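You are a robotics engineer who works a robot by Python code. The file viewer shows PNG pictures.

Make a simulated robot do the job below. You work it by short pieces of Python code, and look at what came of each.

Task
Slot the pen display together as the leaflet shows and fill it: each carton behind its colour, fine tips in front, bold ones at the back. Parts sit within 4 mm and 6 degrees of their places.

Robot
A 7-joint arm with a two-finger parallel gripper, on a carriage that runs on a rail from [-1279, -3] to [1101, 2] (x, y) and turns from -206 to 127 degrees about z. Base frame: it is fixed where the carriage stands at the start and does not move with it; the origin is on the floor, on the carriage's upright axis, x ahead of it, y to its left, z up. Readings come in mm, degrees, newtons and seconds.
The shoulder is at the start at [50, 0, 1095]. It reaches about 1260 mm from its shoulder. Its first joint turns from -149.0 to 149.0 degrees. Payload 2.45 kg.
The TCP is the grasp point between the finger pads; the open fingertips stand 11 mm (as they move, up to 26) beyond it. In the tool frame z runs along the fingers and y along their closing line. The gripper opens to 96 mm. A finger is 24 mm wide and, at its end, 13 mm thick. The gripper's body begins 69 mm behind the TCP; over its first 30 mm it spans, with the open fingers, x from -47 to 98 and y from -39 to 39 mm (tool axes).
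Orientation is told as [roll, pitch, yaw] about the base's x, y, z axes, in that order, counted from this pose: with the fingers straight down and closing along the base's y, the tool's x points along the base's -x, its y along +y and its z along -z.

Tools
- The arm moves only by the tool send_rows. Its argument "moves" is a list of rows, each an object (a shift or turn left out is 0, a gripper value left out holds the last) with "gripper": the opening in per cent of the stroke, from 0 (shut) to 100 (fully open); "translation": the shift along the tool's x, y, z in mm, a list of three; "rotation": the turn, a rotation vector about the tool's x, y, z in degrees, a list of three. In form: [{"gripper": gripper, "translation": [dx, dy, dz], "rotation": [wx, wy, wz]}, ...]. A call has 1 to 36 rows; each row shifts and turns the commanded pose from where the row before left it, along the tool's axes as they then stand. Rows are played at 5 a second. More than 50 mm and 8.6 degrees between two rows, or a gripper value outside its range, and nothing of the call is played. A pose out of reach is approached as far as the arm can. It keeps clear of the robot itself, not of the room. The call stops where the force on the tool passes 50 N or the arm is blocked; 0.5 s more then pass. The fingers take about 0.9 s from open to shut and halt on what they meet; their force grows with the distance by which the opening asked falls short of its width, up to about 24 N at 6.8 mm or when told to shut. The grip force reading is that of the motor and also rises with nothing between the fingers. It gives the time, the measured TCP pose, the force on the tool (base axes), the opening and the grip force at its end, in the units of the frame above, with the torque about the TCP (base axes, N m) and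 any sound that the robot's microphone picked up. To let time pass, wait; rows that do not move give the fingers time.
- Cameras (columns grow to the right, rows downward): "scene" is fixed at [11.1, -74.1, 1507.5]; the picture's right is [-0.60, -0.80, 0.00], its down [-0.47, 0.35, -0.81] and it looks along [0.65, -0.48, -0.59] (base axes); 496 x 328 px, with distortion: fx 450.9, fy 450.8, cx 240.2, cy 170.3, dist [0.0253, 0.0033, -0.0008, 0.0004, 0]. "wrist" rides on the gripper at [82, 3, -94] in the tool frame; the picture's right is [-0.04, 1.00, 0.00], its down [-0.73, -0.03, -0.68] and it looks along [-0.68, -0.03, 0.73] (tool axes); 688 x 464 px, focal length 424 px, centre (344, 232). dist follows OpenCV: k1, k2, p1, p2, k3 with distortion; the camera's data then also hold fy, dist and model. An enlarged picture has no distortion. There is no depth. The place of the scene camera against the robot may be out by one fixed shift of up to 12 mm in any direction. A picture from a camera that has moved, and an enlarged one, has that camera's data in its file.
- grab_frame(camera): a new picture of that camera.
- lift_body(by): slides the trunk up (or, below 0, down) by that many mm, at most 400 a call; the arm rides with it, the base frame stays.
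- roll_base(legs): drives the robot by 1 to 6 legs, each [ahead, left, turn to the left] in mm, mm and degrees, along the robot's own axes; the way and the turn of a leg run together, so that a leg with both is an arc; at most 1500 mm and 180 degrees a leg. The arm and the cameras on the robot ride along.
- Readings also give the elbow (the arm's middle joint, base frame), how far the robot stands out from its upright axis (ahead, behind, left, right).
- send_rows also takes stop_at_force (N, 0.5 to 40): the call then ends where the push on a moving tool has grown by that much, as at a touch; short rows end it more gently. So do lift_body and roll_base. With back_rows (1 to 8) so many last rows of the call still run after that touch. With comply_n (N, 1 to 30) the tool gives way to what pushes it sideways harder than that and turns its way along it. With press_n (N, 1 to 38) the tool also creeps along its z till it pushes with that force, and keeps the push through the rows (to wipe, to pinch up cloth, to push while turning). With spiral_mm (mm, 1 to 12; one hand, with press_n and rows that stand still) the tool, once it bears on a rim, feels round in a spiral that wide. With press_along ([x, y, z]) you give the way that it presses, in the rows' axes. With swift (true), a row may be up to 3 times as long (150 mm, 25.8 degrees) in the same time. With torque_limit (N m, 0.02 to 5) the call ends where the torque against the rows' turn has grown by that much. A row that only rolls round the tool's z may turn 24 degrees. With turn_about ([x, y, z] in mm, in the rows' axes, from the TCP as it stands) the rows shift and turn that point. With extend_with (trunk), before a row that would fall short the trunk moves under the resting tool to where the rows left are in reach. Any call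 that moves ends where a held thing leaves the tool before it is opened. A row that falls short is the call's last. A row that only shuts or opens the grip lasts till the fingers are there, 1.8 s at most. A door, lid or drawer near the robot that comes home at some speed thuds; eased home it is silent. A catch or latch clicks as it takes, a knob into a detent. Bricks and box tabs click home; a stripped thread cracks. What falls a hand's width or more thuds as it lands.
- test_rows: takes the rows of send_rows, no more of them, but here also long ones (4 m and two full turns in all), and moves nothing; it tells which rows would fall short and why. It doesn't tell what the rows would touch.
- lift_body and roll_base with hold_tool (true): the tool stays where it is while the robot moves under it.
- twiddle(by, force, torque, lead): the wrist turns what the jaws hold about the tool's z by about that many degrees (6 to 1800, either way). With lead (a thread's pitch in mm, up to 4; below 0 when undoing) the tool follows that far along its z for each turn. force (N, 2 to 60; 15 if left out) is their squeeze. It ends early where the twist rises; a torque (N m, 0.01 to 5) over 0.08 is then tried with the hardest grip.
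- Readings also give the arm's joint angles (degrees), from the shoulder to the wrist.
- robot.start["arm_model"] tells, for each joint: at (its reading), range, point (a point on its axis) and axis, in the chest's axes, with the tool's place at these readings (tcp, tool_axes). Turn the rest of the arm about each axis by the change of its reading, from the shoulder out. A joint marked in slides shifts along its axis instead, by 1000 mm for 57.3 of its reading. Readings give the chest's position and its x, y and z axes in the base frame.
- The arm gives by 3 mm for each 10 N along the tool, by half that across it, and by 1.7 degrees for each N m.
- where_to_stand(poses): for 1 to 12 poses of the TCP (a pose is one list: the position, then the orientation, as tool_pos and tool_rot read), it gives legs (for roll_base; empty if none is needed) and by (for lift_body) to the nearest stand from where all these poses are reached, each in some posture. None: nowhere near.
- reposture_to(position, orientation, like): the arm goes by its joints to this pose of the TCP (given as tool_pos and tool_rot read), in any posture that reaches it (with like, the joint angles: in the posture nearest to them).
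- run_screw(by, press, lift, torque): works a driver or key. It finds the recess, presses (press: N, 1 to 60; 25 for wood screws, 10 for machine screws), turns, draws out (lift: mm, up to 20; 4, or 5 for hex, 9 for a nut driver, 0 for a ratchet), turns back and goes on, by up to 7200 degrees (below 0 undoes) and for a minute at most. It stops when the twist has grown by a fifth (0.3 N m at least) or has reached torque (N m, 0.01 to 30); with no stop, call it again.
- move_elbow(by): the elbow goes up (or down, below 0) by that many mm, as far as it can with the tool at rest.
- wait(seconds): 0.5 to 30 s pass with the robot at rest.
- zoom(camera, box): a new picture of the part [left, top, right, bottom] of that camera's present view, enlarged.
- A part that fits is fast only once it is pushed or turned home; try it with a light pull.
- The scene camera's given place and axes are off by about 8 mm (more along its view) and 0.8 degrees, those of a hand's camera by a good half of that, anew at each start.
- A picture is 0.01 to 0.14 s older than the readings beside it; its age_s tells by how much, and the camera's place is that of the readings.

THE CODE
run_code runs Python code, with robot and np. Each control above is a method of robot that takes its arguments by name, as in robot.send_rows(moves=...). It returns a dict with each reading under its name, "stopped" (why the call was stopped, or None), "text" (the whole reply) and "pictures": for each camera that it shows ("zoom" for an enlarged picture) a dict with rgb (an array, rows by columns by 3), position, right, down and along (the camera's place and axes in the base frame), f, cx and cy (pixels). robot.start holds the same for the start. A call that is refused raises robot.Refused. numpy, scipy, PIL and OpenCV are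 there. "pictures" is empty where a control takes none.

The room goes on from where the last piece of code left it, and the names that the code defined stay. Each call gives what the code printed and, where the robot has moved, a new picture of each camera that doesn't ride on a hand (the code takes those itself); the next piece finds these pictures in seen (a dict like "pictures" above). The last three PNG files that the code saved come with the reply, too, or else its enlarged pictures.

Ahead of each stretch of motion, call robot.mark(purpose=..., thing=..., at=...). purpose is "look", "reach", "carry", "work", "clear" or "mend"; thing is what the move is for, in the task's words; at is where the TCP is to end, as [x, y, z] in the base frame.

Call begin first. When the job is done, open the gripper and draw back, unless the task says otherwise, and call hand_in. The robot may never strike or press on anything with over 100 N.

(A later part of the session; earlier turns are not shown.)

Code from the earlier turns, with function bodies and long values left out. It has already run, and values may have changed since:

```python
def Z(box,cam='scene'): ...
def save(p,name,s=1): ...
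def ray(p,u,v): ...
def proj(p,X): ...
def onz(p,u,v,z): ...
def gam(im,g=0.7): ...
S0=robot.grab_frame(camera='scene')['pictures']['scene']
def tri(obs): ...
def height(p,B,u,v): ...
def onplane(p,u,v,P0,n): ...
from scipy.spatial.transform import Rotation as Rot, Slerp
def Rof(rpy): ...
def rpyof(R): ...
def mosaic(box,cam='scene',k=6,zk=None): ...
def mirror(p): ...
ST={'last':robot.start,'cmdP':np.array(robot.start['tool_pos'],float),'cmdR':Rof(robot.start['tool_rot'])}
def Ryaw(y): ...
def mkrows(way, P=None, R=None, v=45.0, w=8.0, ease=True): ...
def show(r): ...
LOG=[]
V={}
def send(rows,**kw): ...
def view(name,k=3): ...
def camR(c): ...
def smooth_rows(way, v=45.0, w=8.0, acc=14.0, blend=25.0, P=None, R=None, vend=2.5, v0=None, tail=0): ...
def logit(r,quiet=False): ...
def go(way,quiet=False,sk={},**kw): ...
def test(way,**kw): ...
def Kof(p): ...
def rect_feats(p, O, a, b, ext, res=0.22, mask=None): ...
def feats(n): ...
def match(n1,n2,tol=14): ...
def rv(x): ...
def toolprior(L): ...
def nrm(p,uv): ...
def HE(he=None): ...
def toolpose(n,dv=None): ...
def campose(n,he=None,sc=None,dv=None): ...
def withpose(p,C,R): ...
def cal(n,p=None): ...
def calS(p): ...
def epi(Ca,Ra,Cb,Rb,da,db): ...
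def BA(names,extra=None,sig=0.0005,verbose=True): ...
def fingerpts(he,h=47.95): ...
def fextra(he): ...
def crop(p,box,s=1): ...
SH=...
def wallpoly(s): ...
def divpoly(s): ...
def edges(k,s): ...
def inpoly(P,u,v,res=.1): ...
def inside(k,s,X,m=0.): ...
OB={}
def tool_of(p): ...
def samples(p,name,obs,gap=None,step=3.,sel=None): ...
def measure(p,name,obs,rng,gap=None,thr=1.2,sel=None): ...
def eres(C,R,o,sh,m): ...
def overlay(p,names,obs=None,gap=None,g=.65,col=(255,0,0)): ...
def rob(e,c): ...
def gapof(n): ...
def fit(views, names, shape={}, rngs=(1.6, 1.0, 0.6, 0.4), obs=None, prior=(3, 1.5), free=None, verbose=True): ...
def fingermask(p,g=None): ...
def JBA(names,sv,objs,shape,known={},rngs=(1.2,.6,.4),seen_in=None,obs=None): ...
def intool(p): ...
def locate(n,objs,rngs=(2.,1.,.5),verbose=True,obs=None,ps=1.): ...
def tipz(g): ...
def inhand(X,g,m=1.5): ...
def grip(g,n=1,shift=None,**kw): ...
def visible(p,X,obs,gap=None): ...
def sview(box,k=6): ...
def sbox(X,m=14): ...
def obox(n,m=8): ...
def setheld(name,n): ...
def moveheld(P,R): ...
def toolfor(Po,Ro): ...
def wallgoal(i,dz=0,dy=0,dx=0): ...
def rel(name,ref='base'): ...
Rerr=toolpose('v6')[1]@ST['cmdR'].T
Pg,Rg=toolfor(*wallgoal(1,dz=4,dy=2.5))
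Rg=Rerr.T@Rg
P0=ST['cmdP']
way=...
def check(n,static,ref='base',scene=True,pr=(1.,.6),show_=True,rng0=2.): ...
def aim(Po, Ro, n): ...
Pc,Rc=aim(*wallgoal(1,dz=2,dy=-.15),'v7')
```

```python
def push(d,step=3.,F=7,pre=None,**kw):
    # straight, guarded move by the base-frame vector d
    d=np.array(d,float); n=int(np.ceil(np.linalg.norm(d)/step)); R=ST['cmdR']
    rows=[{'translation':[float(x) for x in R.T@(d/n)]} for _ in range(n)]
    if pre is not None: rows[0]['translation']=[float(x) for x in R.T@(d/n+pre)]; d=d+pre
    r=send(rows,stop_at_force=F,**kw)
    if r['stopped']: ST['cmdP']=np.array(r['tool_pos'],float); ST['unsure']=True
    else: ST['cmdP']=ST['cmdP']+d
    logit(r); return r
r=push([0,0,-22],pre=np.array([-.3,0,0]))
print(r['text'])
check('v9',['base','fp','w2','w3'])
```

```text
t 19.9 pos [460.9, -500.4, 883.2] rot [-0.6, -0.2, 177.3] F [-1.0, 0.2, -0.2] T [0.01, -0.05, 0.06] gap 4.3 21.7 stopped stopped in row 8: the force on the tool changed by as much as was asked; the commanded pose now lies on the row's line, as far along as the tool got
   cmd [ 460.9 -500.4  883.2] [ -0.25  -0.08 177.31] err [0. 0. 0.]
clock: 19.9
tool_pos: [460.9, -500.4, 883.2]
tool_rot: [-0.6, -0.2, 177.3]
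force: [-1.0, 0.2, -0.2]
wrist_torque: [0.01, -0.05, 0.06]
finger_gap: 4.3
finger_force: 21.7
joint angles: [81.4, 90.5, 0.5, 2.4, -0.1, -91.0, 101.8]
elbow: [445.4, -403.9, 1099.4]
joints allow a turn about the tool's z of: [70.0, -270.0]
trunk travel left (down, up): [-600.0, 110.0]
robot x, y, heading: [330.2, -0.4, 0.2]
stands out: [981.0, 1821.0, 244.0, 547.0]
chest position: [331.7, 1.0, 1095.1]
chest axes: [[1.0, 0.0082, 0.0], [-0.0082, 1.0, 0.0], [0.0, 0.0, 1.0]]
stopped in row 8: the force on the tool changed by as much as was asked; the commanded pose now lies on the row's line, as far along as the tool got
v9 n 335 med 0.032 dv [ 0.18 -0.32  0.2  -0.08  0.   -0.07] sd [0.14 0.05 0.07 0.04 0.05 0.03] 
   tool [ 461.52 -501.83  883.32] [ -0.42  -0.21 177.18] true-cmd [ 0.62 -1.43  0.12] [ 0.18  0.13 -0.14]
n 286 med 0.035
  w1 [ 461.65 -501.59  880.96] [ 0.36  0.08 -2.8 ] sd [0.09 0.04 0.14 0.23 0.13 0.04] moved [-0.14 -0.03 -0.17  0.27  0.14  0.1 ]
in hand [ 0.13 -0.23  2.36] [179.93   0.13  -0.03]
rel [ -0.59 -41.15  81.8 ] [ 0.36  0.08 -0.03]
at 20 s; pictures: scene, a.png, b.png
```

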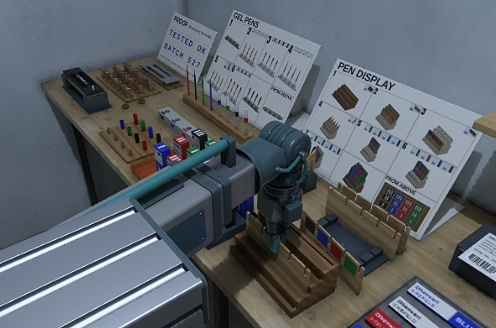

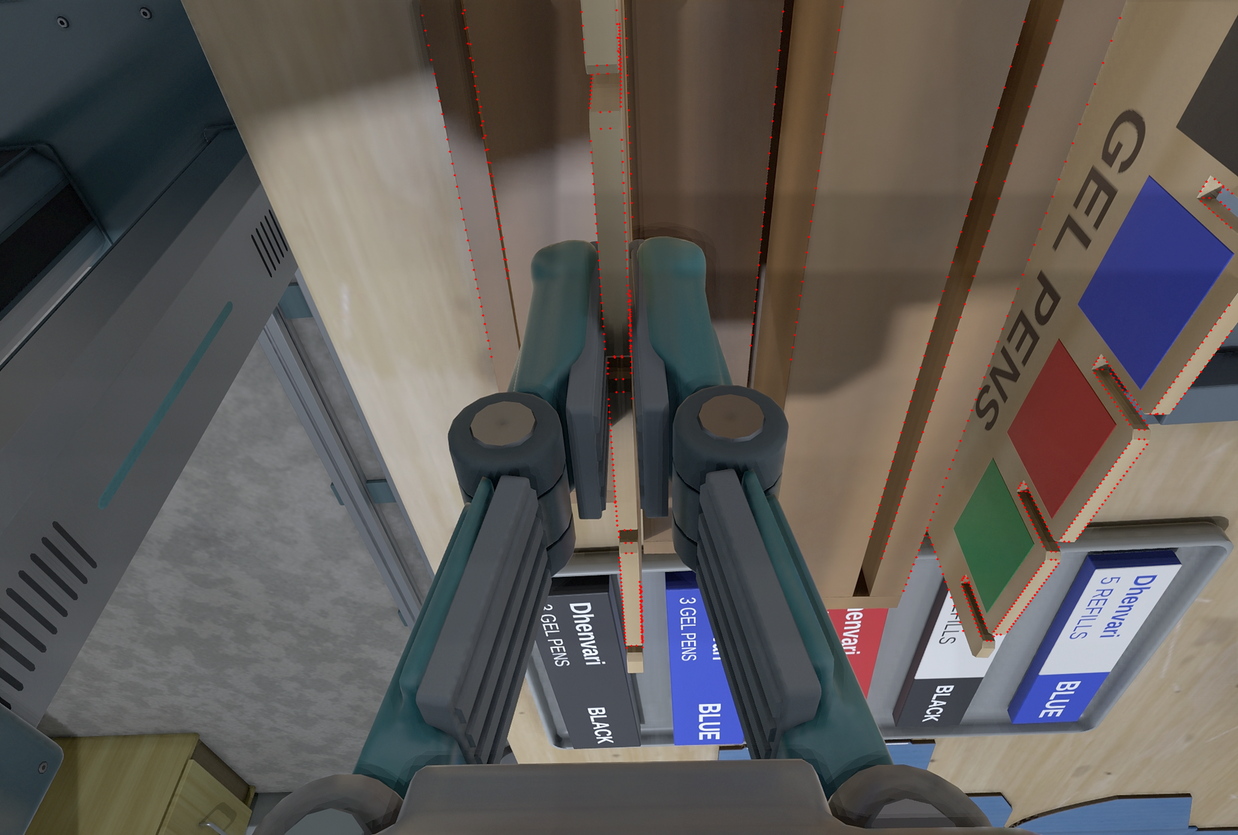

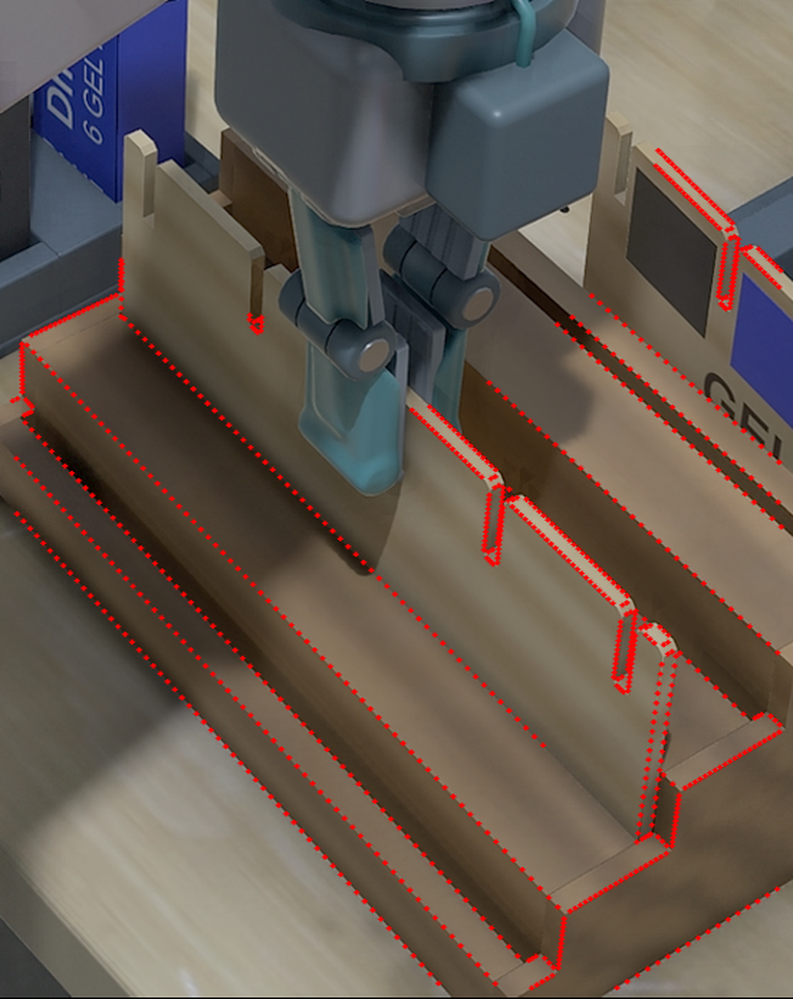

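```python
def push(d,step=3.,F=7,pre=None,**kw):
    d=np.array(d,float); n=int(np.ceil(np.linalg.norm(d)/step)); R=ST['cmdR']; P0=ST['cmdP'].copy()
    rows=[{'translation':[float(x) for x in R.T@(d/n)]} for _ in range(n)]
    if pre is not None: rows[0]['translation']=[float(x) for x in R.T@(d/n+pre)]; P0=P0+pre
    r=send(rows,stop_at_force=F,**kw)
    if r['stopped']:
        c=robot.grab_frame(camera='wrist')['pictures']['wrist']; P1,_,P2,_=toolprior({'r':r,'cam':c}); u=d/np.linalg.norm(d)
        ST['cmdP']=P0+u*(((P1+P2)/2-P0)@u)
    else: ST['cmdP']=P0+d
    logit(r); return r
ST['cmdP']=np.array([462.11,-502.13,883.3])
robot.mark(purpose='clear',thing='first cross wall',at=[462,-502,925])
grip(19)
robot.mark(purpose='reach',thing='second cross wall',at=[431.9,-725.1,865])
P0=ST['cmdP']; G=OB['w2']['P']+[0,0,2]
way=[([P0[0],P0[1],935],None,19,25),([G[0],G[1],925],Ryaw(-180)),(G,None,None,15)]
test(way,blend=20); r=go(way,blend=20)
view('v10'); locate('v10',['base','w2','w3','fp'])
sv=sview(obox('w1',14)); fit([(sv,None)],['w1'],prior=(.5,.7)); print(rel('w1'))
save(overlay(cal('v10'),['w2','w3','fp','base'],gap=gapof('v10')),'a.png',0.5)
```

```text
t 20.6 pos [460.8, -500.4, 883.2] rot [-0.5, -0.2, 177.3] F [-0.8, -0.8, 0.2] T [0.03, -0.03, -0.04] gap 18.2 0.0 stopped None
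    mean force: [0.17, 0.35, 0.23]
   cmd [ 462.11 -502.13  883.3 ] [ -0.25  -0.08 177.31] err [-1.31  1.73 -0.1 ]
14 every row is in reach
t 23.9 pos [427.4, -723.6, 864.5] rot [-0.2, 0.1, 179.8] F [0.5, 0.0, 0.1] T [0.02, 0.01, 0.01] gap 18.2 0.0 stopped None
   cmd [ 431.9  -725.14  864.88] [   0.    0. -180.] err [-4.5   1.54 -0.38]
v10 n 458 med 0.051 dv [ 0.55  1.16  0.57 -0.09  0.01 -0.04] sd [0.06 0.03 0.07 0.03 0.05 0.02] 
   tool [ 427.63 -723.75  864.67] [ -0.15   0.08 179.7 ] true-cmd [-4.28  1.39 -0.21] [ 0.15 -0.08 -0.3 ]
n 173 med 0.021
  w1 [ 461.7  -501.67  881.05] [ 0.2  -0.05 -2.76] sd [0.28 0.26 0.37 0.35 0.25 0.16] moved [ 0.05 -0.09  0.09 -0.16 -0.13  0.03]
(array([ -0.53, -41.24,  81.89]), array([ 0.21, -0.05,  0.01]))
at 24 s; pictures: scene, a.png
```

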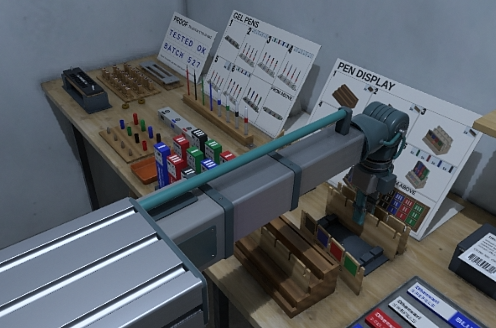

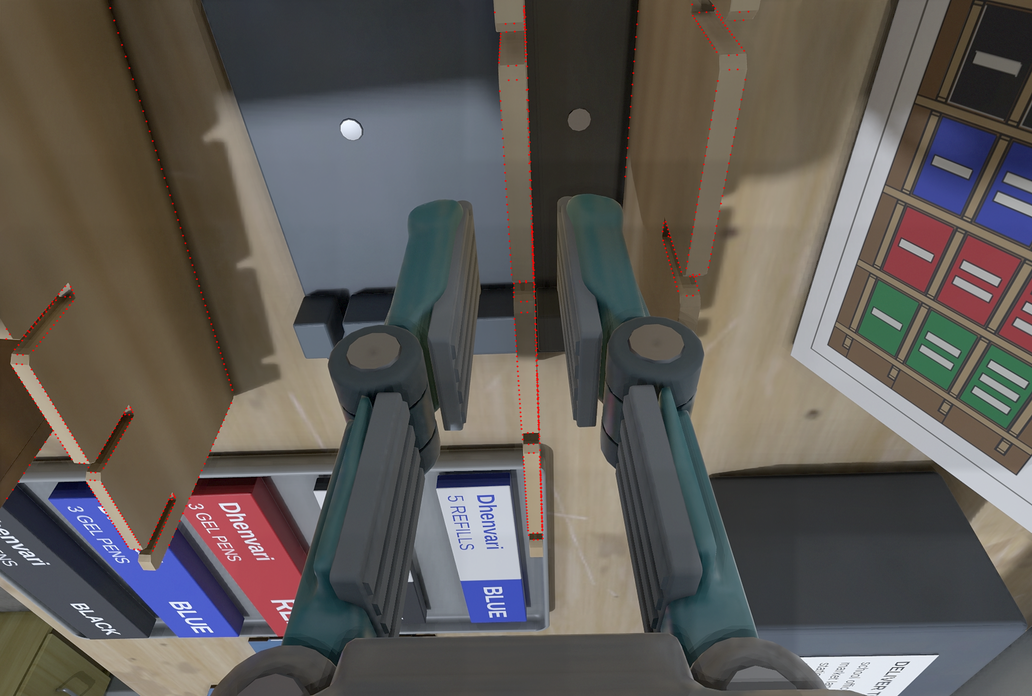

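```python
print(ST['last']['text'])
for L in LOG: print(L['r']['clock'],L['r']['joint angles'],L['r']['chest position'],L['r']['chest axes'][0],L['r']['tool_rot'],rpyof(toolprior(L)[3]),rpyof(L['cmdR']))
print(robot.grab_frame(camera='wrist')['pictures']['wrist']['position'],V['v10']['position'])
```

```text
clock: 23.9
tool_pos: [427.4, -723.6, 864.5]
tool_rot: [-0.2, 0.1, 179.8]
force: [0.5, 0.0, 0.1]
wrist_torque: [0.02, 0.01, 0.01]
finger_gap: 18.2
finger_force: 0.0
joint angles: [86.8, 88.9, 6.7, 8.5, 0.1, -89.1, 93.9]
elbow: [419.7, -627.3, 1083.7]
joints allow a turn about the tool's z of: [70.0, -260.0]
trunk travel left (down, up): [-600.0, 110.0]
robot x, y, heading: [330.2, -0.4, 0.2]
stands out: [981.0, 1821.0, 244.0, 764.0]
chest position: [331.7, 1.0, 1095.2]
chest axes: [[1.0, 0.0082, 0.0], [-0.0082, 1.0, 0.0], [0.0, 0.0, 1.0]]
5.8 [45.7, 108.8, 1.8, 4.3, -0.2, -108.8, 44.8] [331.5, 0.7, 1094.7] [1.0, 0.0082, 0.0] [-0.1, -0.1, -90.1] [ -0.02  -0.11 -90.09] [  0.   0. -90.]
7.4 [69.0, 104.4, 0.3, 2.7, 0.0, -104.6, 56.6] [331.8, 0.9, 1095.2] [1.0, 0.0082, 0.0] [0.0, 0.1, -125.1] [  -0.06    0.19 -125.13] [   0.    0. -125.]
9.6 [77.5, 98.4, 3.6, 5.8, -0.1, -98.7, 93.1] [331.7, 1.0, 1095.2] [1.0, 0.0082, 0.0] [-0.1, -0.1, -170.2] [  -0.26   -0.15 -170.22] [   0.    0. -170.]
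11.7 [86.2, 91.7, 5.6, 7.8, -0.2, -91.8, 94.2] [331.7, 0.9, 1095.2] [1.0, 0.0082, 0.0] [0.0, -0.1, -179.9] [   0.02   -0.15 -179.89] [   0.    0. -180.]
12.7 [86.2, 88.9, 5.7, 7.9, -0.2, -89.0, 94.1] [331.7, 0.9, 1095.2] [1.0, 0.0082, 0.0] [-0.1, -0.1, -179.9] [   0.07   -0.27 -179.97] [   0.    0. -180.]
13.6 [86.3, 88.9, 5.7, 7.8, -0.2, -88.9, 94.1] [331.7, 0.9, 1095.2] [1.0, 0.0082, 0.0] [0.0, -0.1, -179.9] [  -0.05   -0.22 -179.91] [   0.    0. -180.]
16.9 [81.3, 92.7, 0.4, 2.4, -0.1, -93.2, 101.9] [331.7, 0.9, 1095.2] [1.0, 0.0082, 0.0] [-0.6, -0.1, 177.2] [ -0.5   -0.18 177.24] [ -0.25  -0.06 177.19]
17.5 [81.3, 92.6, 0.5, 2.5, -0.1, -93.1, 101.9] [331.7, 0.9, 1095.2] [1.0, 0.0082, 0.0] [-0.6, -0.2, 177.3] [ -0.49  -0.15 177.21] [ -0.25  -0.08 177.31]
19.9 [81.4, 90.5, 0.5, 2.4, -0.1, -91.0, 101.8] [331.7, 1.0, 1095.1] [1.0, 0.0082, 0.0] [-0.6, -0.2, 177.3] [ -0.41  -0.23 177.2 ] [ -0.25  -0.08 177.31]
20.6 [81.4, 90.5, 0.4, 2.4, -0.1, -91.0, 101.8] [331.7, 1.0, 1095.2] [1.0, 0.0082, 0.0] [-0.5, -0.2, 177.3] [ -0.41  -0.23 177.2 ] [ -0.25  -0.08 177.31]
23.9 [86.8, 88.9, 6.7, 8.5, 0.1, -89.1, 93.9] [331.7, 1.0, 1095.2] [1.0, 0.0082, 0.0] [-0.2, 0.1, 179.8] [ -0.26   0.09 179.68] [   0.    0. -180.]
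[ 508.7 -729.8  957. ] [ 508.7 -729.8  957. ]
at 24 s; pictures: none, as the robot has not moved
```

```python
P,R=toolpose('v10'); d=OB['w2']['P']+[0,0,2]-P; d[2]=0; print(d)
r=grip(0,shift=d*[1,.8,0])
view('v11'); locate('v11',['base','w3','fp'],rngs=(2.5,1.2,.5))
fit([(cal('v11'),gapof('v11')),(sview(obox('w2')),None)],['w2'],prior=(1,.6)); setheld('w2','v11')
save(overlay(cal('v11'),['w2','w3','fp','base'],gap=gapof('v11')),'a.png',0.5)
```

```text
[ 4.28 -1.39  0.  ]
t 24.8 pos [434.2, -723.5, 863.1] rot [-0.2, 0.1, 179.8] F [-0.2, 0.1, -0.2] T [-0.01, 0.04, 0.04] gap 4.3 22.2 stopped None
   cmd [ 436.18 -726.25  864.88] [   0.    0. -180.] err [-1.98  2.75 -1.78]
v11 n 268 med 0.031 dv [-0.42  0.01  0.54 -0.09  0.05 -0.03] sd [0.07 0.05 0.09 0.04 0.05 0.03] 
   tool [ 433.56 -724.6   864.39] [ -0.1    0.05 179.71] true-cmd [-2.62  1.65 -0.49] [ 0.1  -0.05 -0.29]
n 394 med 0.028
  w2 [ 431.97 -724.18  862.92] [-0.67 -0.03 -0.21] sd [0.06 0.04 0.08 0.07 0.08 0.04] moved [ 0.07  0.96  0.04 -0.66 -0.01 -0.24]
in hand [-1.58 -0.4   1.46] [179.22  -0.01  -0.07]
at 25 s; pictures: scene, a.png
```

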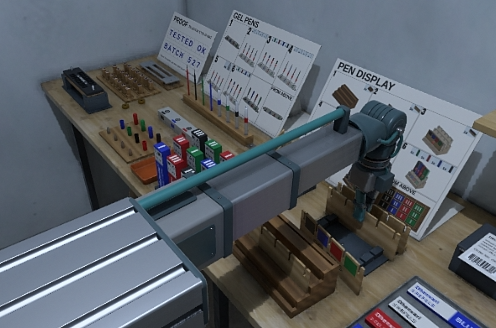

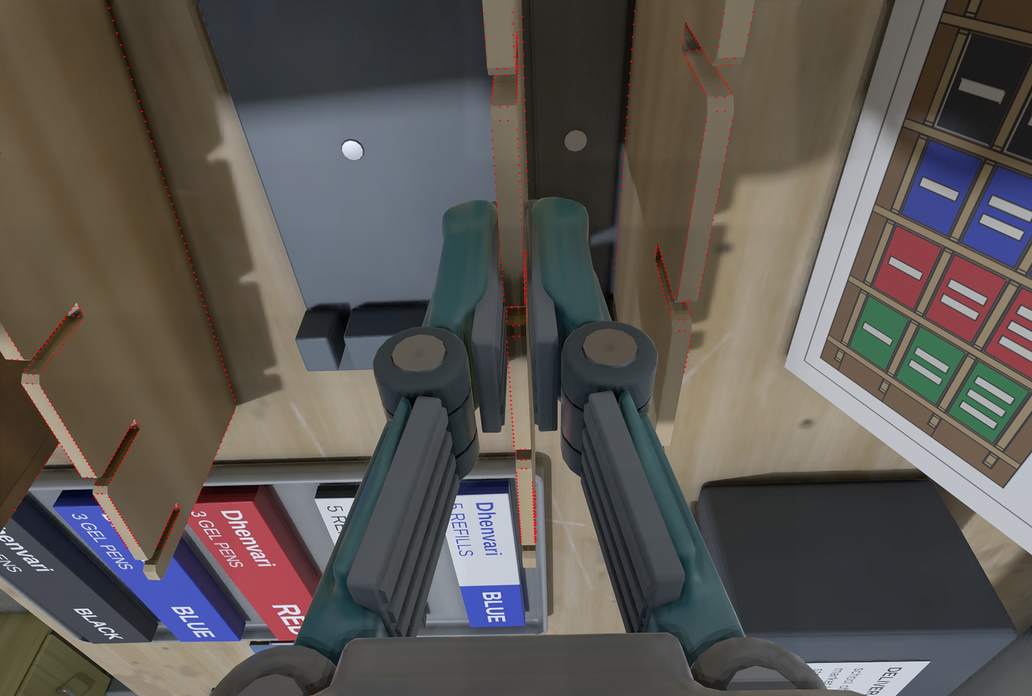

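```python
def rebase(n,extra=(0,0,0)):
    P,R=toolpose(n); L=LOG[V[n]['log']]; ST['Rerr']=R@L['cmdR'].T; ST['cmdP']=ST['cmdP']+(P-L['cmdP'])+extra; L['cmdP']=P+extra
rebase('v11',(.6,0,0))
nm,t,M=ST['held']; ST['held']=(nm,t*[1,.5,1],Rot.from_euler('xyz',[179.7,0,0],degrees=True).as_matrix())
Pg,Rg=toolfor(*wallgoal(2,dz=4,dy=2.3,dx=-.4)); Rg=ST['Rerr'].T@Rg
print(Pg,rpyof(Rg))
robot.mark(purpose='carry',thing='second cross wall',at=[float(x) for x in toolfor(*wallgoal(2,dz=-16))[0]])
P0=ST['cmdP']
way=[([P0[0],P0[1],890],None,None,14),([P0[0],P0[1],962],None),([Pg[0],Pg[1]+1.5,962],Rg),([Pg[0],Pg[1]+.7,Pg[2]+14],Rg,None,20),(Pg,Rg,None,10)]
test(way,blend=18)
r=go(way,blend=18)
check('v12',['base','fp','w1','w3'],rng0=2.5)
print('groove',SH['base']['g0']-2*SH['base']['p'],2*SH['base']['h']+SH['wall']['H'])
```

```text
[ 462.03 -530.21  922.27] [ -0.19  -0.04 177.52]
13 every row is in reach
t 28.1 pos [464.6, -531.5, 922.9] rot [-0.3, -0.2, 177.5] F [0.0, 0.9, 0.6] T [0.0, 0.01, -0.02] gap 4.3 22.4 stopped None
   cmd [ 462.03 -530.21  922.27] [ -0.19  -0.04 177.52] err [ 2.57 -1.29  0.63]
v12 n 407 med 0.049 dv [ 0.25 -0.38  0.04  0.04 -0.   -0.05] sd [0.07 0.05 0.06 0.03 0.04 0.02] 
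   tool [ 464.1  -532.6   922.96] [ -0.4   -0.17 177.42] true-cmd [ 2.07 -2.39  0.69] [ 0.22  0.12 -0.1 ]
n 366 med 0.039
  w2 [ 462.8  -532.25  921.94] [-0.23  0.26 -2.63] sd [0.08 0.04 0.11 0.08 0.1  0.03] moved [ 0.27  0.07  0.44 -0.32  0.1  -0.05]
in hand [-1.32 -0.29  1.03] [179.37  -0.08   0.05]
rel [  2.05 -71.73 122.77] [-0.22  0.26  0.13]
groove -71.81911065027768 117.64176753249406
at 28 s; pictures: scene, a.png, b.png
```

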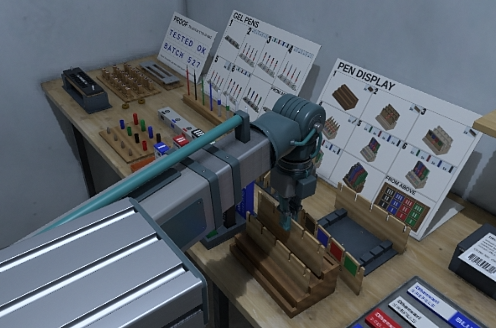

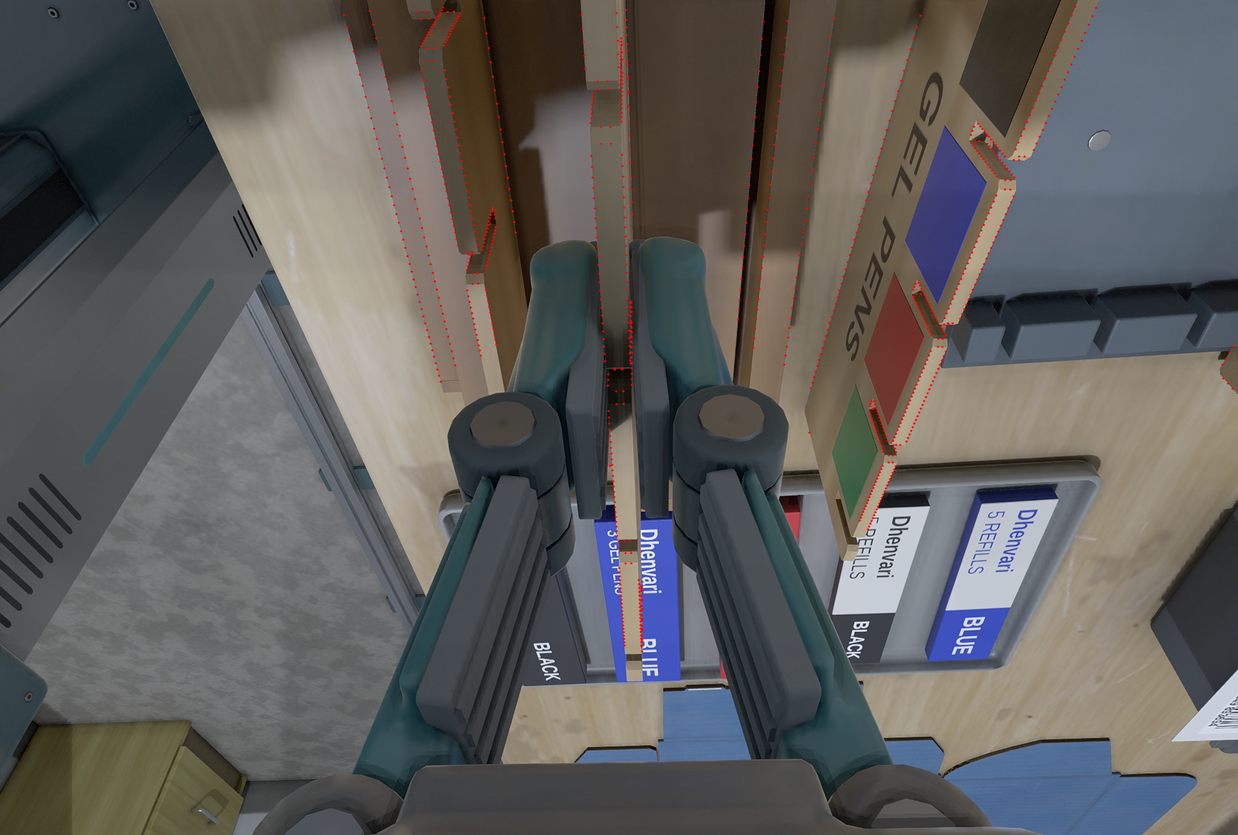

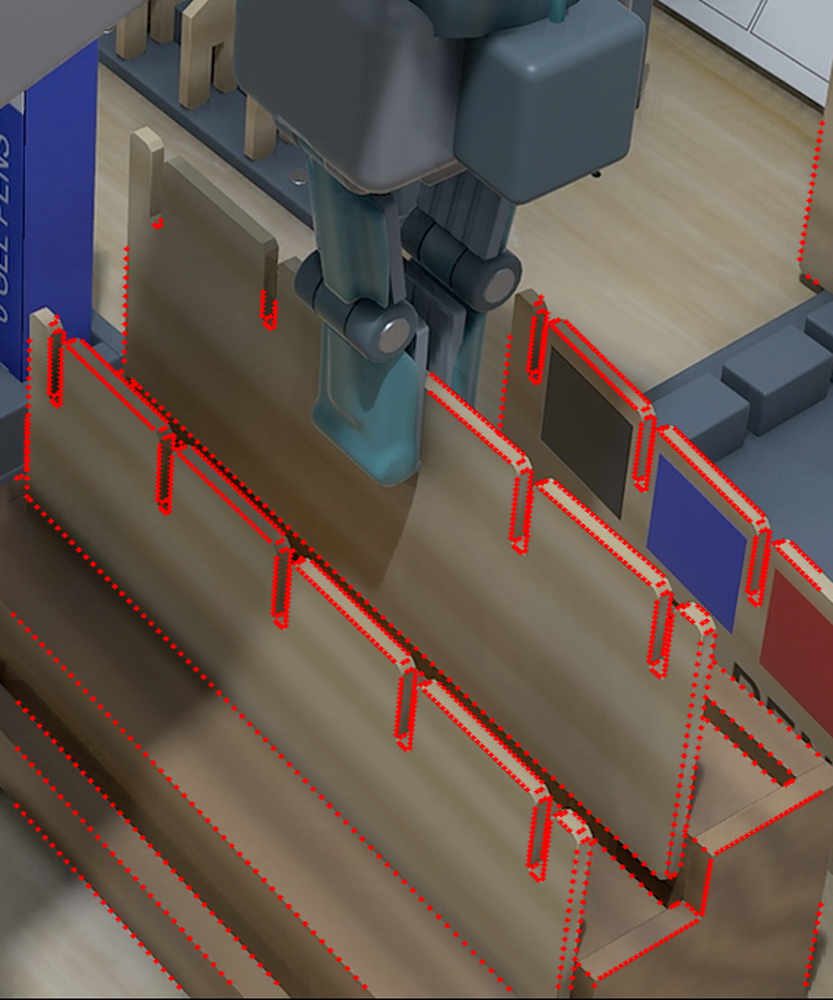

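```python
off=np.array([-2.62+.6,1.65,-.49]); ST['cmdP']=ST['cmdP']-off; LOG[-1]['cmdP']=LOG[-1]['cmdP']-off
def bottom(name):
    o,b=OB[name],OB['base']; s=SH['wall']; X=np.array([[-s['Lh'],0,-s['H']],[s['Lh'],0,-s['H']]])@o['R'].T+o['P']; return (X-b['P'])@b['R']
Pc,Rc=aim(*wallgoal(2,dz=2,dy=-.05,dx=-.3),'v12')
r=go([(Pc,Rc)],v=2,tail=1)
check('v13',['base','fp','w1','w3'],rng0=1.5,show_=False); print(bottom('w2'))
```

```text
t 28.8 pos [461.0, -532.4, 919.2] rot [-0.3, -0.1, 177.5] F [-0.4, -0.2, -0.3] T [0.03, 0.0, -0.07] gap 4.3 22.1 stopped None
   cmd [ 461.7  -531.9   919.64] [ -0.41   0.22 177.39] err [-0.7  -0.5  -0.44]
v13 n 393 med 0.046 dv [ 0.22  0.26  0.11  0.06  0.04 -0.06] sd [0.07 0.05 0.06 0.03 0.04 0.02] 
   tool [ 461.51 -532.65  919.69] [ -0.42  -0.14 177.4 ] true-cmd [-0.19 -0.75  0.05] [0.03 0.36 0.02]
n 357 med 0.039
  w2 [ 460.18 -532.3   918.45] [-0.05  0.13 -2.66] sd [0.07 0.04 0.1  0.09 0.11 0.04] moved [-0.03 -0.01 -0.21  0.16 -0.1  -0.01]
in hand [-1.34 -0.27  1.24] [179.53   0.     0.07]
rel [ -0.57 -71.91 119.29] [-0.04  0.14  0.1 ]
[[-100.52  -72.14   41.82]
 [  99.01  -71.79   41.34]]
at 29 s; pictures: scene, 497_zoom.png, 498_zoom.png, 499_zoom.png
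```

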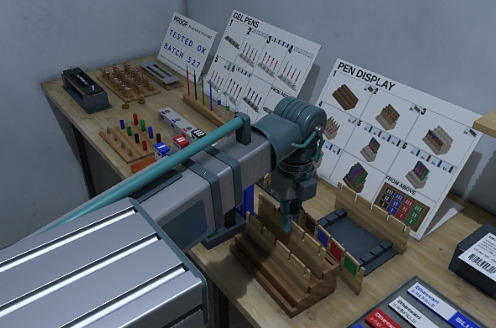

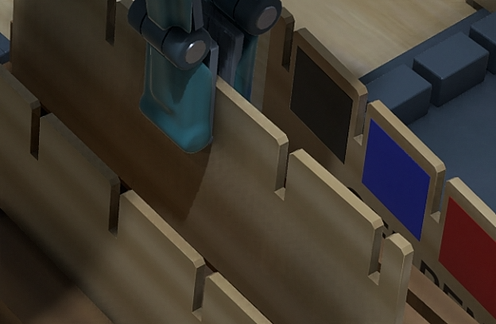

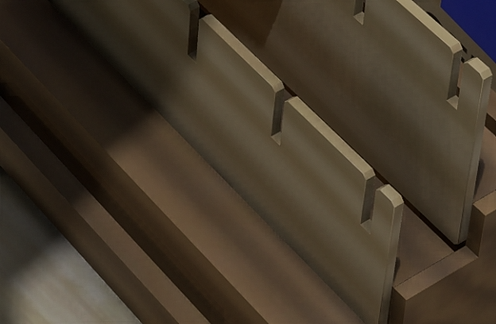

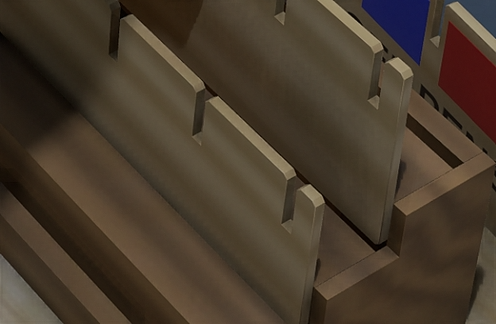

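```python
r=push([0,0,-21],pre=np.array([.3,0,0]))
check('v14',['base','fp','w1','w3']); print(bottom('w2'))
```

```text
t 31.0 pos [461.8, -530.0, 902.3] rot [-0.2, 0.3, 177.5] F [1.6, -0.1, 0.8] T [-0.06, -0.03, -0.04] gap 4.3 21.8 stopped stopped in row 7: the force on the tool changed by as much as was asked; the commanded pose now lies on the row's line, as far along as the tool got
   cmd [ 462.   -531.9   902.24] [ -0.41   0.22 177.39] err [-0.2   1.9   0.06]
v14 n 402 med 0.044 dv [ 0.48 -0.41  0.04 -0.04 -0.01 -0.13] sd [0.06 0.04 0.06 0.03 0.04 0.02] 
   tool [ 461.53 -531.77  902.27] [ -0.11   0.28 177.35] true-cmd [-0.47  0.12  0.04] [-0.3  -0.04 -0.03]
n 295 med 0.035
  w2 [ 460.29 -531.41  901.08] [-0.51 -0.11 -2.74] sd [0.08 0.04 0.13 0.21 0.13 0.04] moved [ 0.08  0.03  0.05 -0.14  0.18 -0.03]
in hand [-1.26 -0.31  1.19] [179.38  -0.17   0.09]
rel [ -0.5  -71.01 101.91] [-0.5  -0.1   0.03]
[[-100.13  -71.73   24.03]
 [  99.4   -71.64   24.39]]
at 31 s; pictures: scene, a.png, b.png
```

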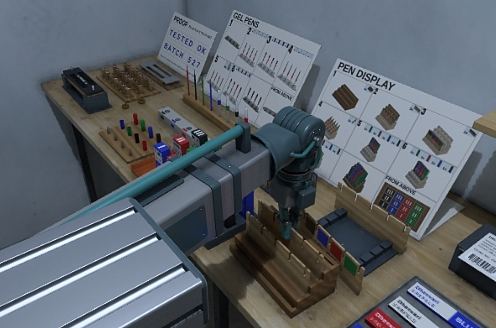

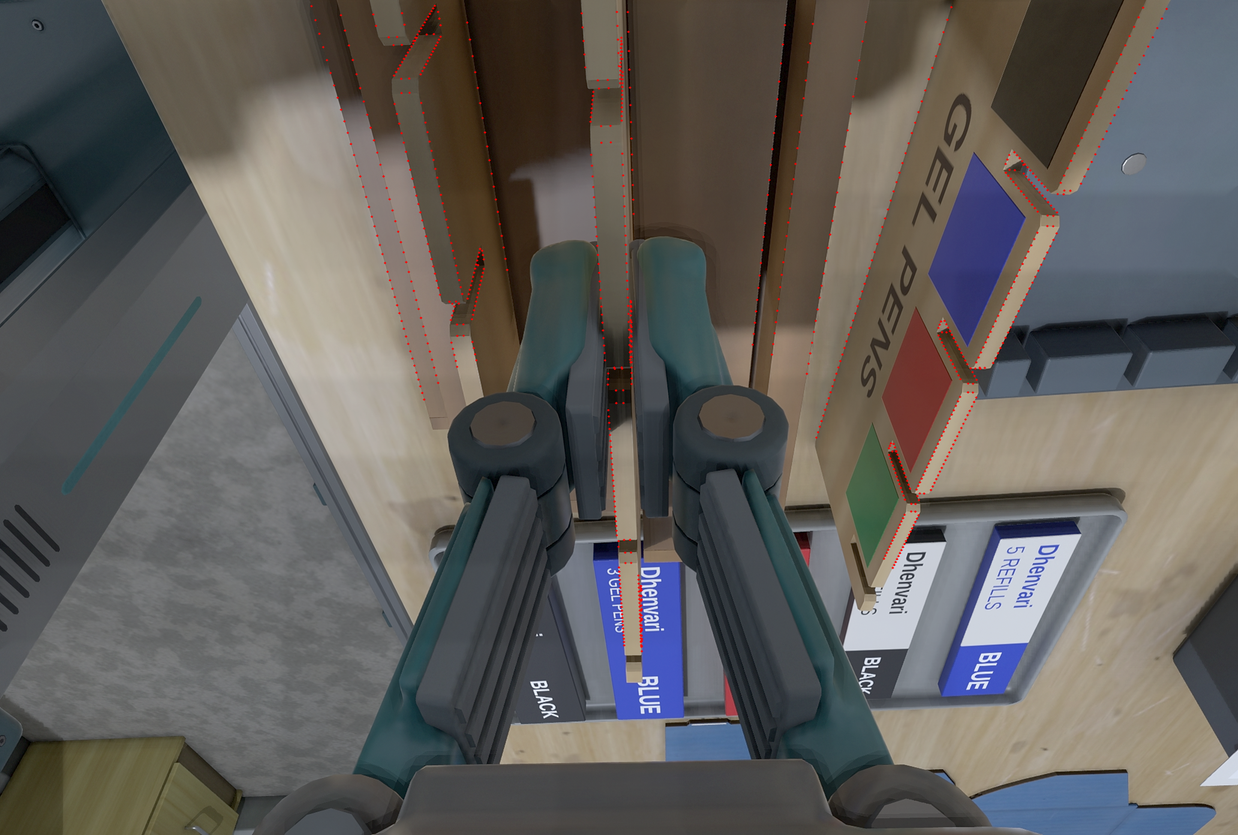

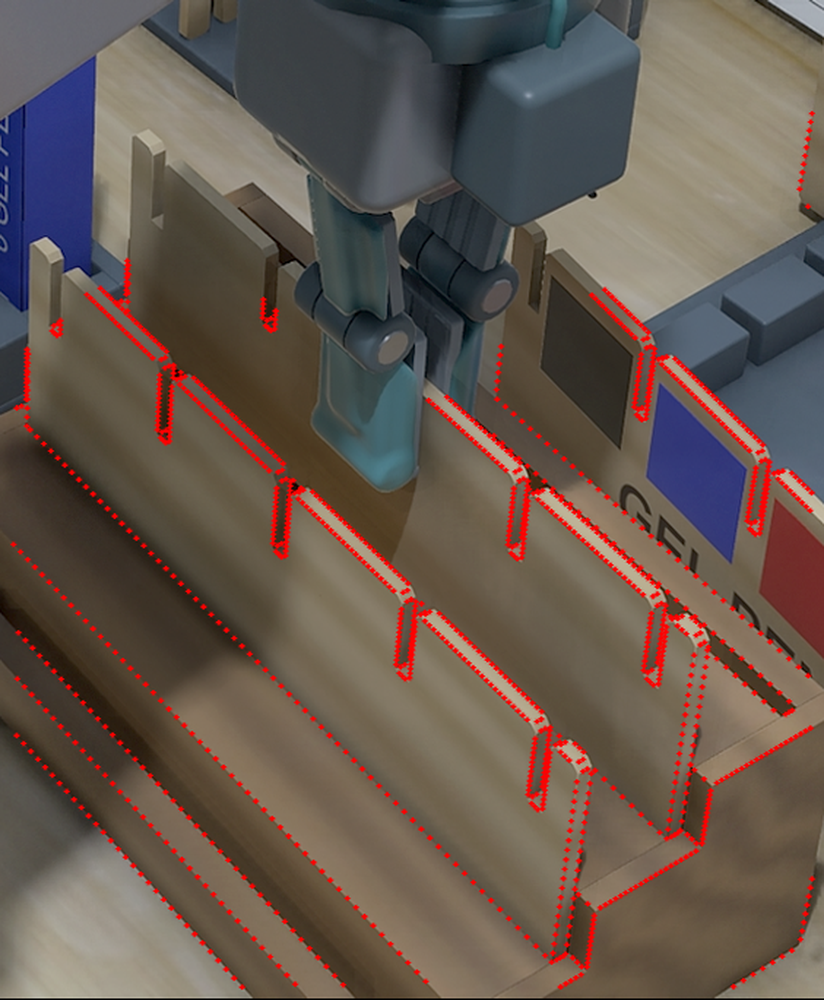

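```python
robot.mark(purpose='clear',thing='second cross wall',at=[462,-532,945])
r=grip(19,shift=[0,-.5,0])
robot.mark(purpose='reach',thing='third cross wall',at=[431.9,-757.1,865])
P0=ST['cmdP']; G=OB['w3']['P']+[0,0,2]
way=[([P0[0],P0[1],952],None,19,25),([G[0],G[1],930],Ryaw(-180)),(G,None,None,15)]
test(way,blend=18); r=go(way,blend=18,tail=1)
view('v15'); locate('v15',['base','w3','fp'],rngs=(2.5,1.2,.5))
sv=sview(obox('w2',14)); fit([(sv,None)],['w2'],prior=(.5,.7)); print(rel('w2'))
save(overlay(cal('v15'),['w3','fp','base'],gap=gapof('v15')),'a.png',0.5)
```

```text
t 31.9 pos [461.8, -529.9, 902.3] rot [-0.2, 0.3, 177.5] F [0.6, -0.4, 0.2] T [0.01, 0.0, 0.02] gap 18.0 0.1 stopped None
   cmd [ 462.   -532.4   902.24] [ -0.41   0.22 177.39] err [-0.2   2.5   0.06]
14 every row is in reach
t 35.2 pos [429.2, -756.8, 864.8] rot [-0.2, 0.0, -179.8] F [0.0, 0.1, -0.3] T [0.0, -0.02, 0.02] gap 18.0 0.0 stopped None
   cmd [ 431.91 -757.09  864.84] [   0.    0. -180.] err [-2.71  0.29 -0.04]
v15 n 308 med 0.052 dv [ 0.3   0.53 -0.28 -0.06  0.04 -0.04] sd [0.1  0.03 0.11 0.03 0.05 0.02] 
   tool [ 429.26 -756.8   865.27] [  -0.13   -0.   -179.96] true-cmd [-2.65  0.28  0.43] [0.13 0.   0.04]
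n 156 med 0.026
  w2 [ 460.14 -532.06  901.4 ] [-0.12 -0.17 -2.71] sd [0.29 0.29 0.37 0.39 0.28 0.22] moved [-0.15 -0.66  0.32  0.38 -0.08  0.03]
(array([ -0.62, -71.67, 102.24]), array([-0.11, -0.16,  0.05]))
at 35 s; pictures: scene, a.png
```

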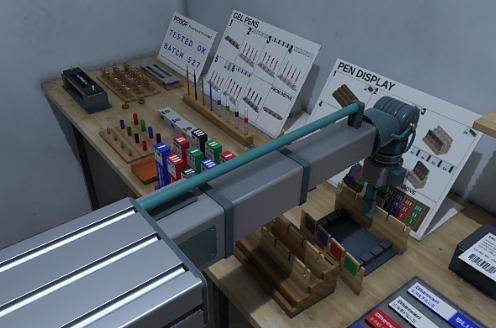

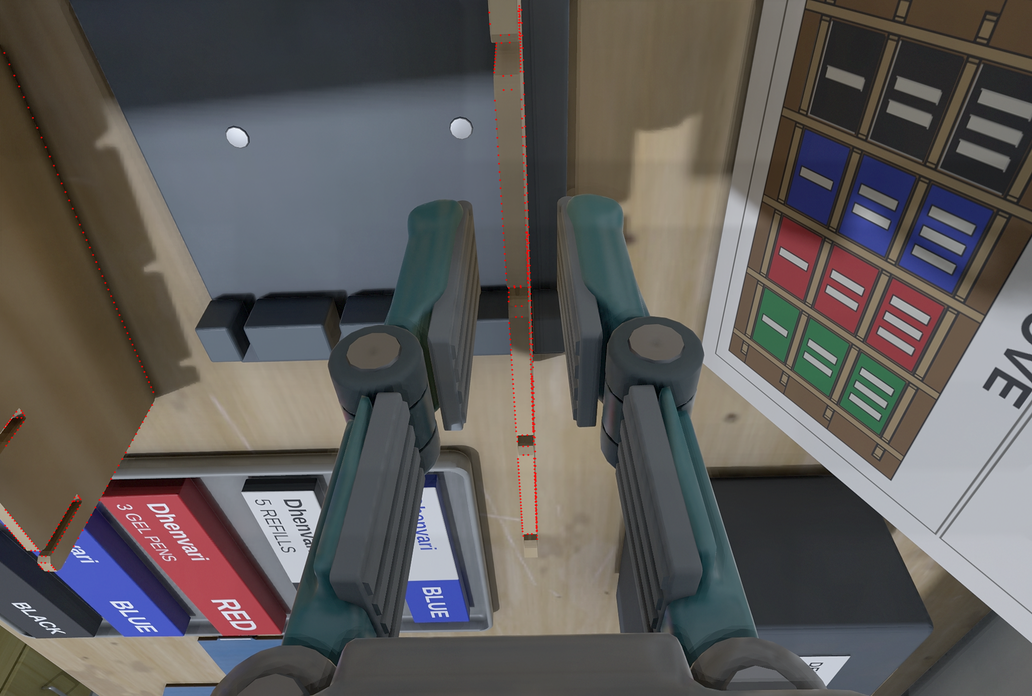

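```python
r=grip(0)
view('v16'); locate('v16',['base','fp'],rngs=(2.5,1.2,.5))
fit([(cal('v16'),gapof('v16')),(sview(obox('w3')),None)],['w3'],prior=(1,.6)); setheld('w3','v16')
nm,t,M=ST['held']; ST['held']=(nm,np.array([t[0],-.27,t[2]]),Rot.from_euler('xyz',[179.55,0,0.05],degrees=True).as_matrix())
Pg,Rg=toolfor(*wallgoal(3,dz=4,dy=0,dx=-.4))
print(Pg,rpyof(Rg))
robot.mark(purpose='carry',thing='third cross wall',at=[float(x) for x in toolfor(*wallgoal(3,dz=-16))[0]])
P0=ST['cmdP']
way=[([P0[0],P0[1],890],None,None,14),([P0[0],P0[1],965],None),([Pg[0],Pg[1]-3,965],Rg),(Pg,Rg,None,10)]
test(way,blend=18)
r=go(way,blend=18,tail=1)
check('v17',['base','fp','w1','w2'],rng0=2.5); print(bottom('w3'))
print('groove',SH['base']['g0']-3*SH['base']['p'],3*SH['base']['h'])
```

```text
t 36.0 pos [429.1, -756.9, 864.6] rot [-0.2, 0.0, -179.8] F [-0.1, 0.2, 0.3] T [0.01, -0.01, -0.05] gap 4.0 21.5 stopped None
    mean force: [0.02, 0.21, -0.19]
   cmd [ 431.91 -757.09  864.84] [   0.    0. -180.] err [-2.81  0.19 -0.24]
v16 n 100 med 0.04 dv [ 0.47  0.24 -0.23 -0.04  0.03 -0.06] sd [0.34 0.27 0.25 0.07 0.07 0.06] 
   tool [ 429.33 -757.15  865.07] [  -0.14    0.   -179.98] true-cmd [-2.58 -0.06  0.23] [ 0.14 -0.    0.02]
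n 382 med 0.029
  w3 [ 431.99 -756.84  862.7 ] [-0.36 -0.06  0.03] sd [0.07 0.04 0.09 0.07 0.08 0.04] moved [ 0.08  0.25 -0.15 -0.35 -0.06  0.02]
in hand [ 2.66 -0.3   2.38] [179.49   0.05  -0.01]
[ 456.21 -562.77  943.15] [ -0.44   0.01 177.28]
13 every row is in reach
t 39.4 pos [456.2, -561.5, 942.0] rot [-0.5, 0.1, 177.3] F [0.9, -0.2, -1.0] T [0.0, 0.01, 0.04] gap 4.0 21.9 stopped None
   cmd [ 456.21 -562.77  943.15] [ -0.44   0.01 177.28] err [-0.01  1.27 -1.15]
v17 n 418 med 0.062 dv [ 0.51 -0.29 -0.15 -0.04 -0.03  0.01] sd [0.09 0.05 0.07 0.03 0.05 0.03] 
   tool [ 455.95 -562.68  942.12] [ -0.49   0.15 177.29] true-cmd [-0.25  0.09 -1.03] [ 0.04 -0.15  0.01]
n 331 med 0.044
  w3 [ 459.05 -562.56  940.48] [-0.07 -0.12 -2.72] sd [0.08 0.04 0.13 0.13 0.11 0.04] moved [ 0.42 -0.05  0.73 -0.11  0.04  0.03]
in hand [ 3.08 -0.25  1.65] [179.44  -0.03   0.02]
rel [  -0.23 -102.18  141.31] [-0.06 -0.11  0.04]
[[ -99.84 -102.34   63.41]
 [  99.68 -102.19   63.8 ]]
groove -102.23945976550364 59.90286711508965
at 39 s; pictures: scene, a.png, b.png
```

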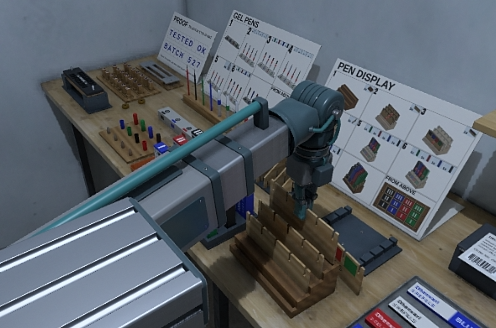

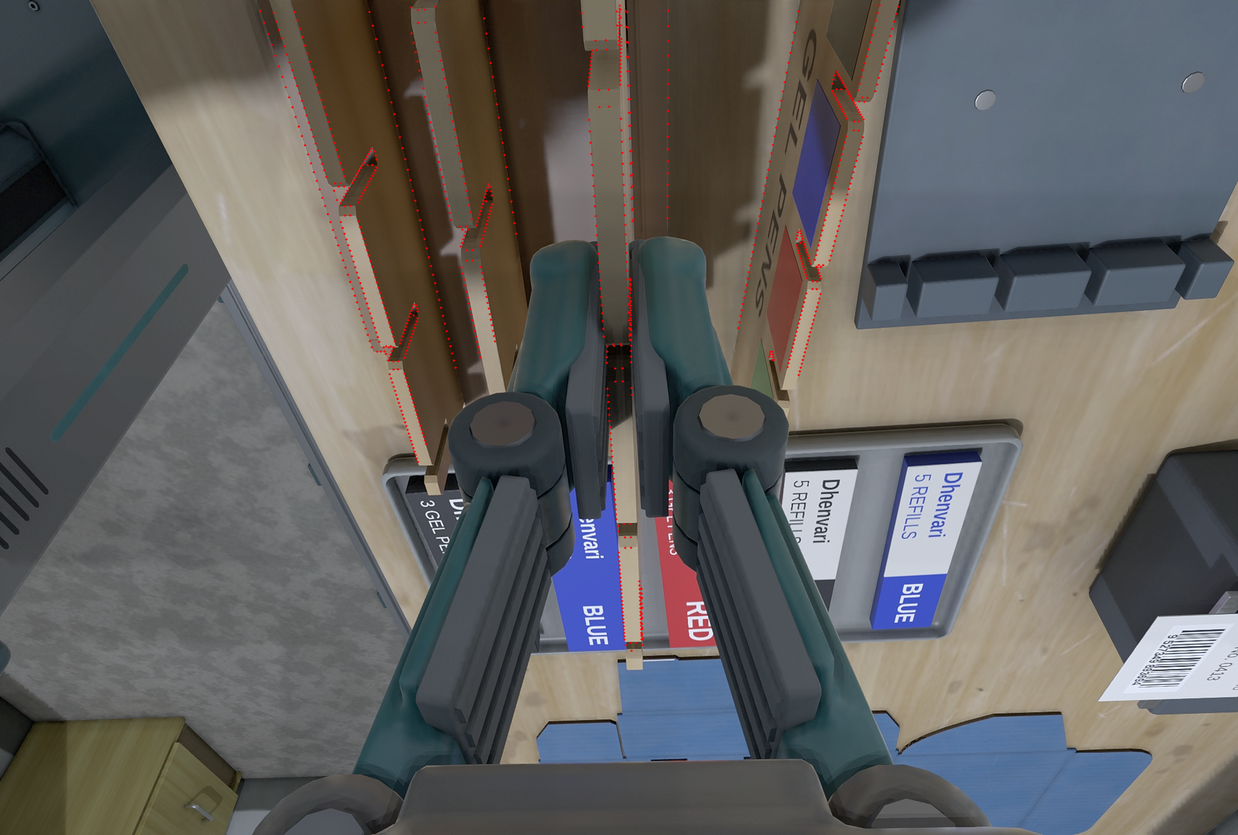

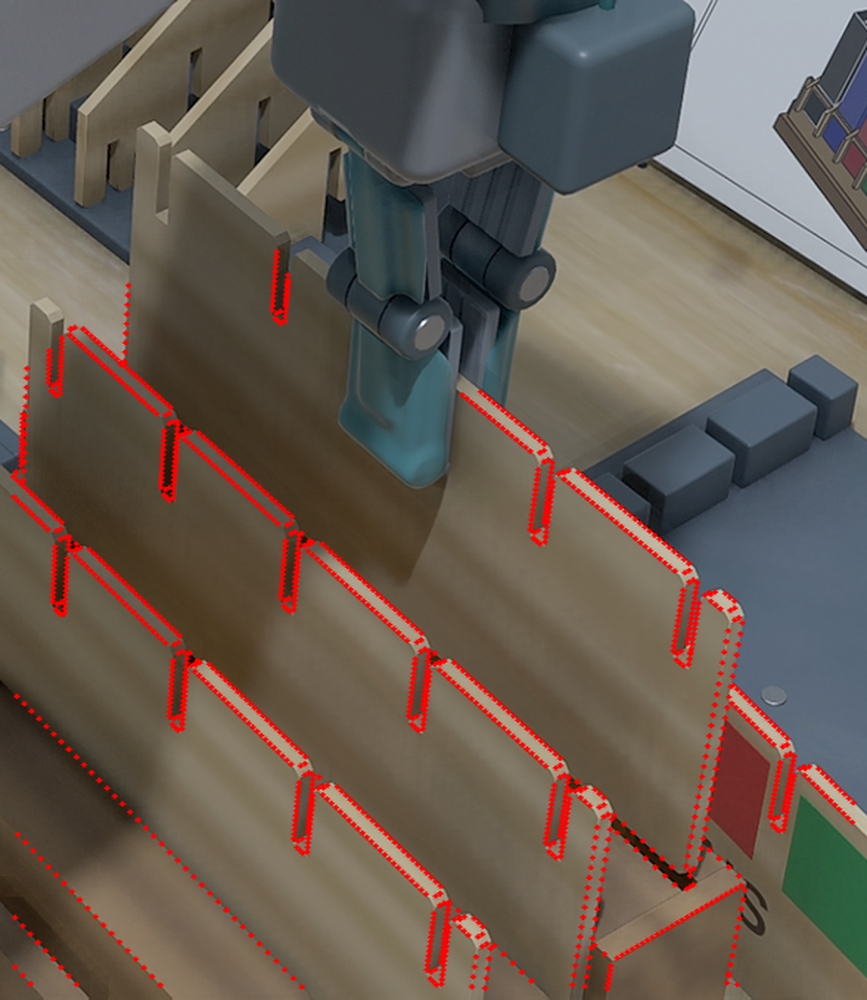

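```python
r=push([0,0,-23],F=6,pre=np.array([-.1,0,0]))
check('v18',['base','fp','w1','w2']); print(bottom('w3'))
```

```text
t 41.9 pos [456.0, -562.4, 922.1] rot [-0.5, 0.1, 177.4] F [1.8, -0.3, 1.1] T [-0.05, -0.01, 0.05] gap 4.0 22.8 stopped stopped in row 8: the force on the tool changed by as much as was asked; the commanded pose now lies on the row's line, as far along as the tool got
   cmd [ 456.11 -562.77  922.38] [ -0.44   0.01 177.28] err [-0.11  0.37 -0.28]
v18 n 384 med 0.067 dv [ 0.49  0.11  0.43 -0.1  -0.04 -0.02] sd [0.07 0.05 0.07 0.03 0.05 0.03] 
   tool [ 455.58 -562.66  922.8 ] [ -0.46   0.16 177.33] true-cmd [-0.53  0.11  0.43] [ 0.01 -0.15  0.05]
n 296 med 0.029
  w3 [ 458.67 -562.47  921.01] [-0.16 -0.04 -2.7 ] sd [0.08 0.04 0.14 0.23 0.13 0.04] moved [-0.01  0.07 -0.15 -0.06  0.09 -0.02]
in hand [ 3.07 -0.32  1.8 ] [179.38  -0.12   0.03]
rel [  -0.62 -102.11  121.84] [-0.15 -0.03  0.07]
[[-100.34 -102.43   44.08]
 [  99.18 -102.21   44.19]]
at 42 s; pictures: scene, a.png, b.png
```

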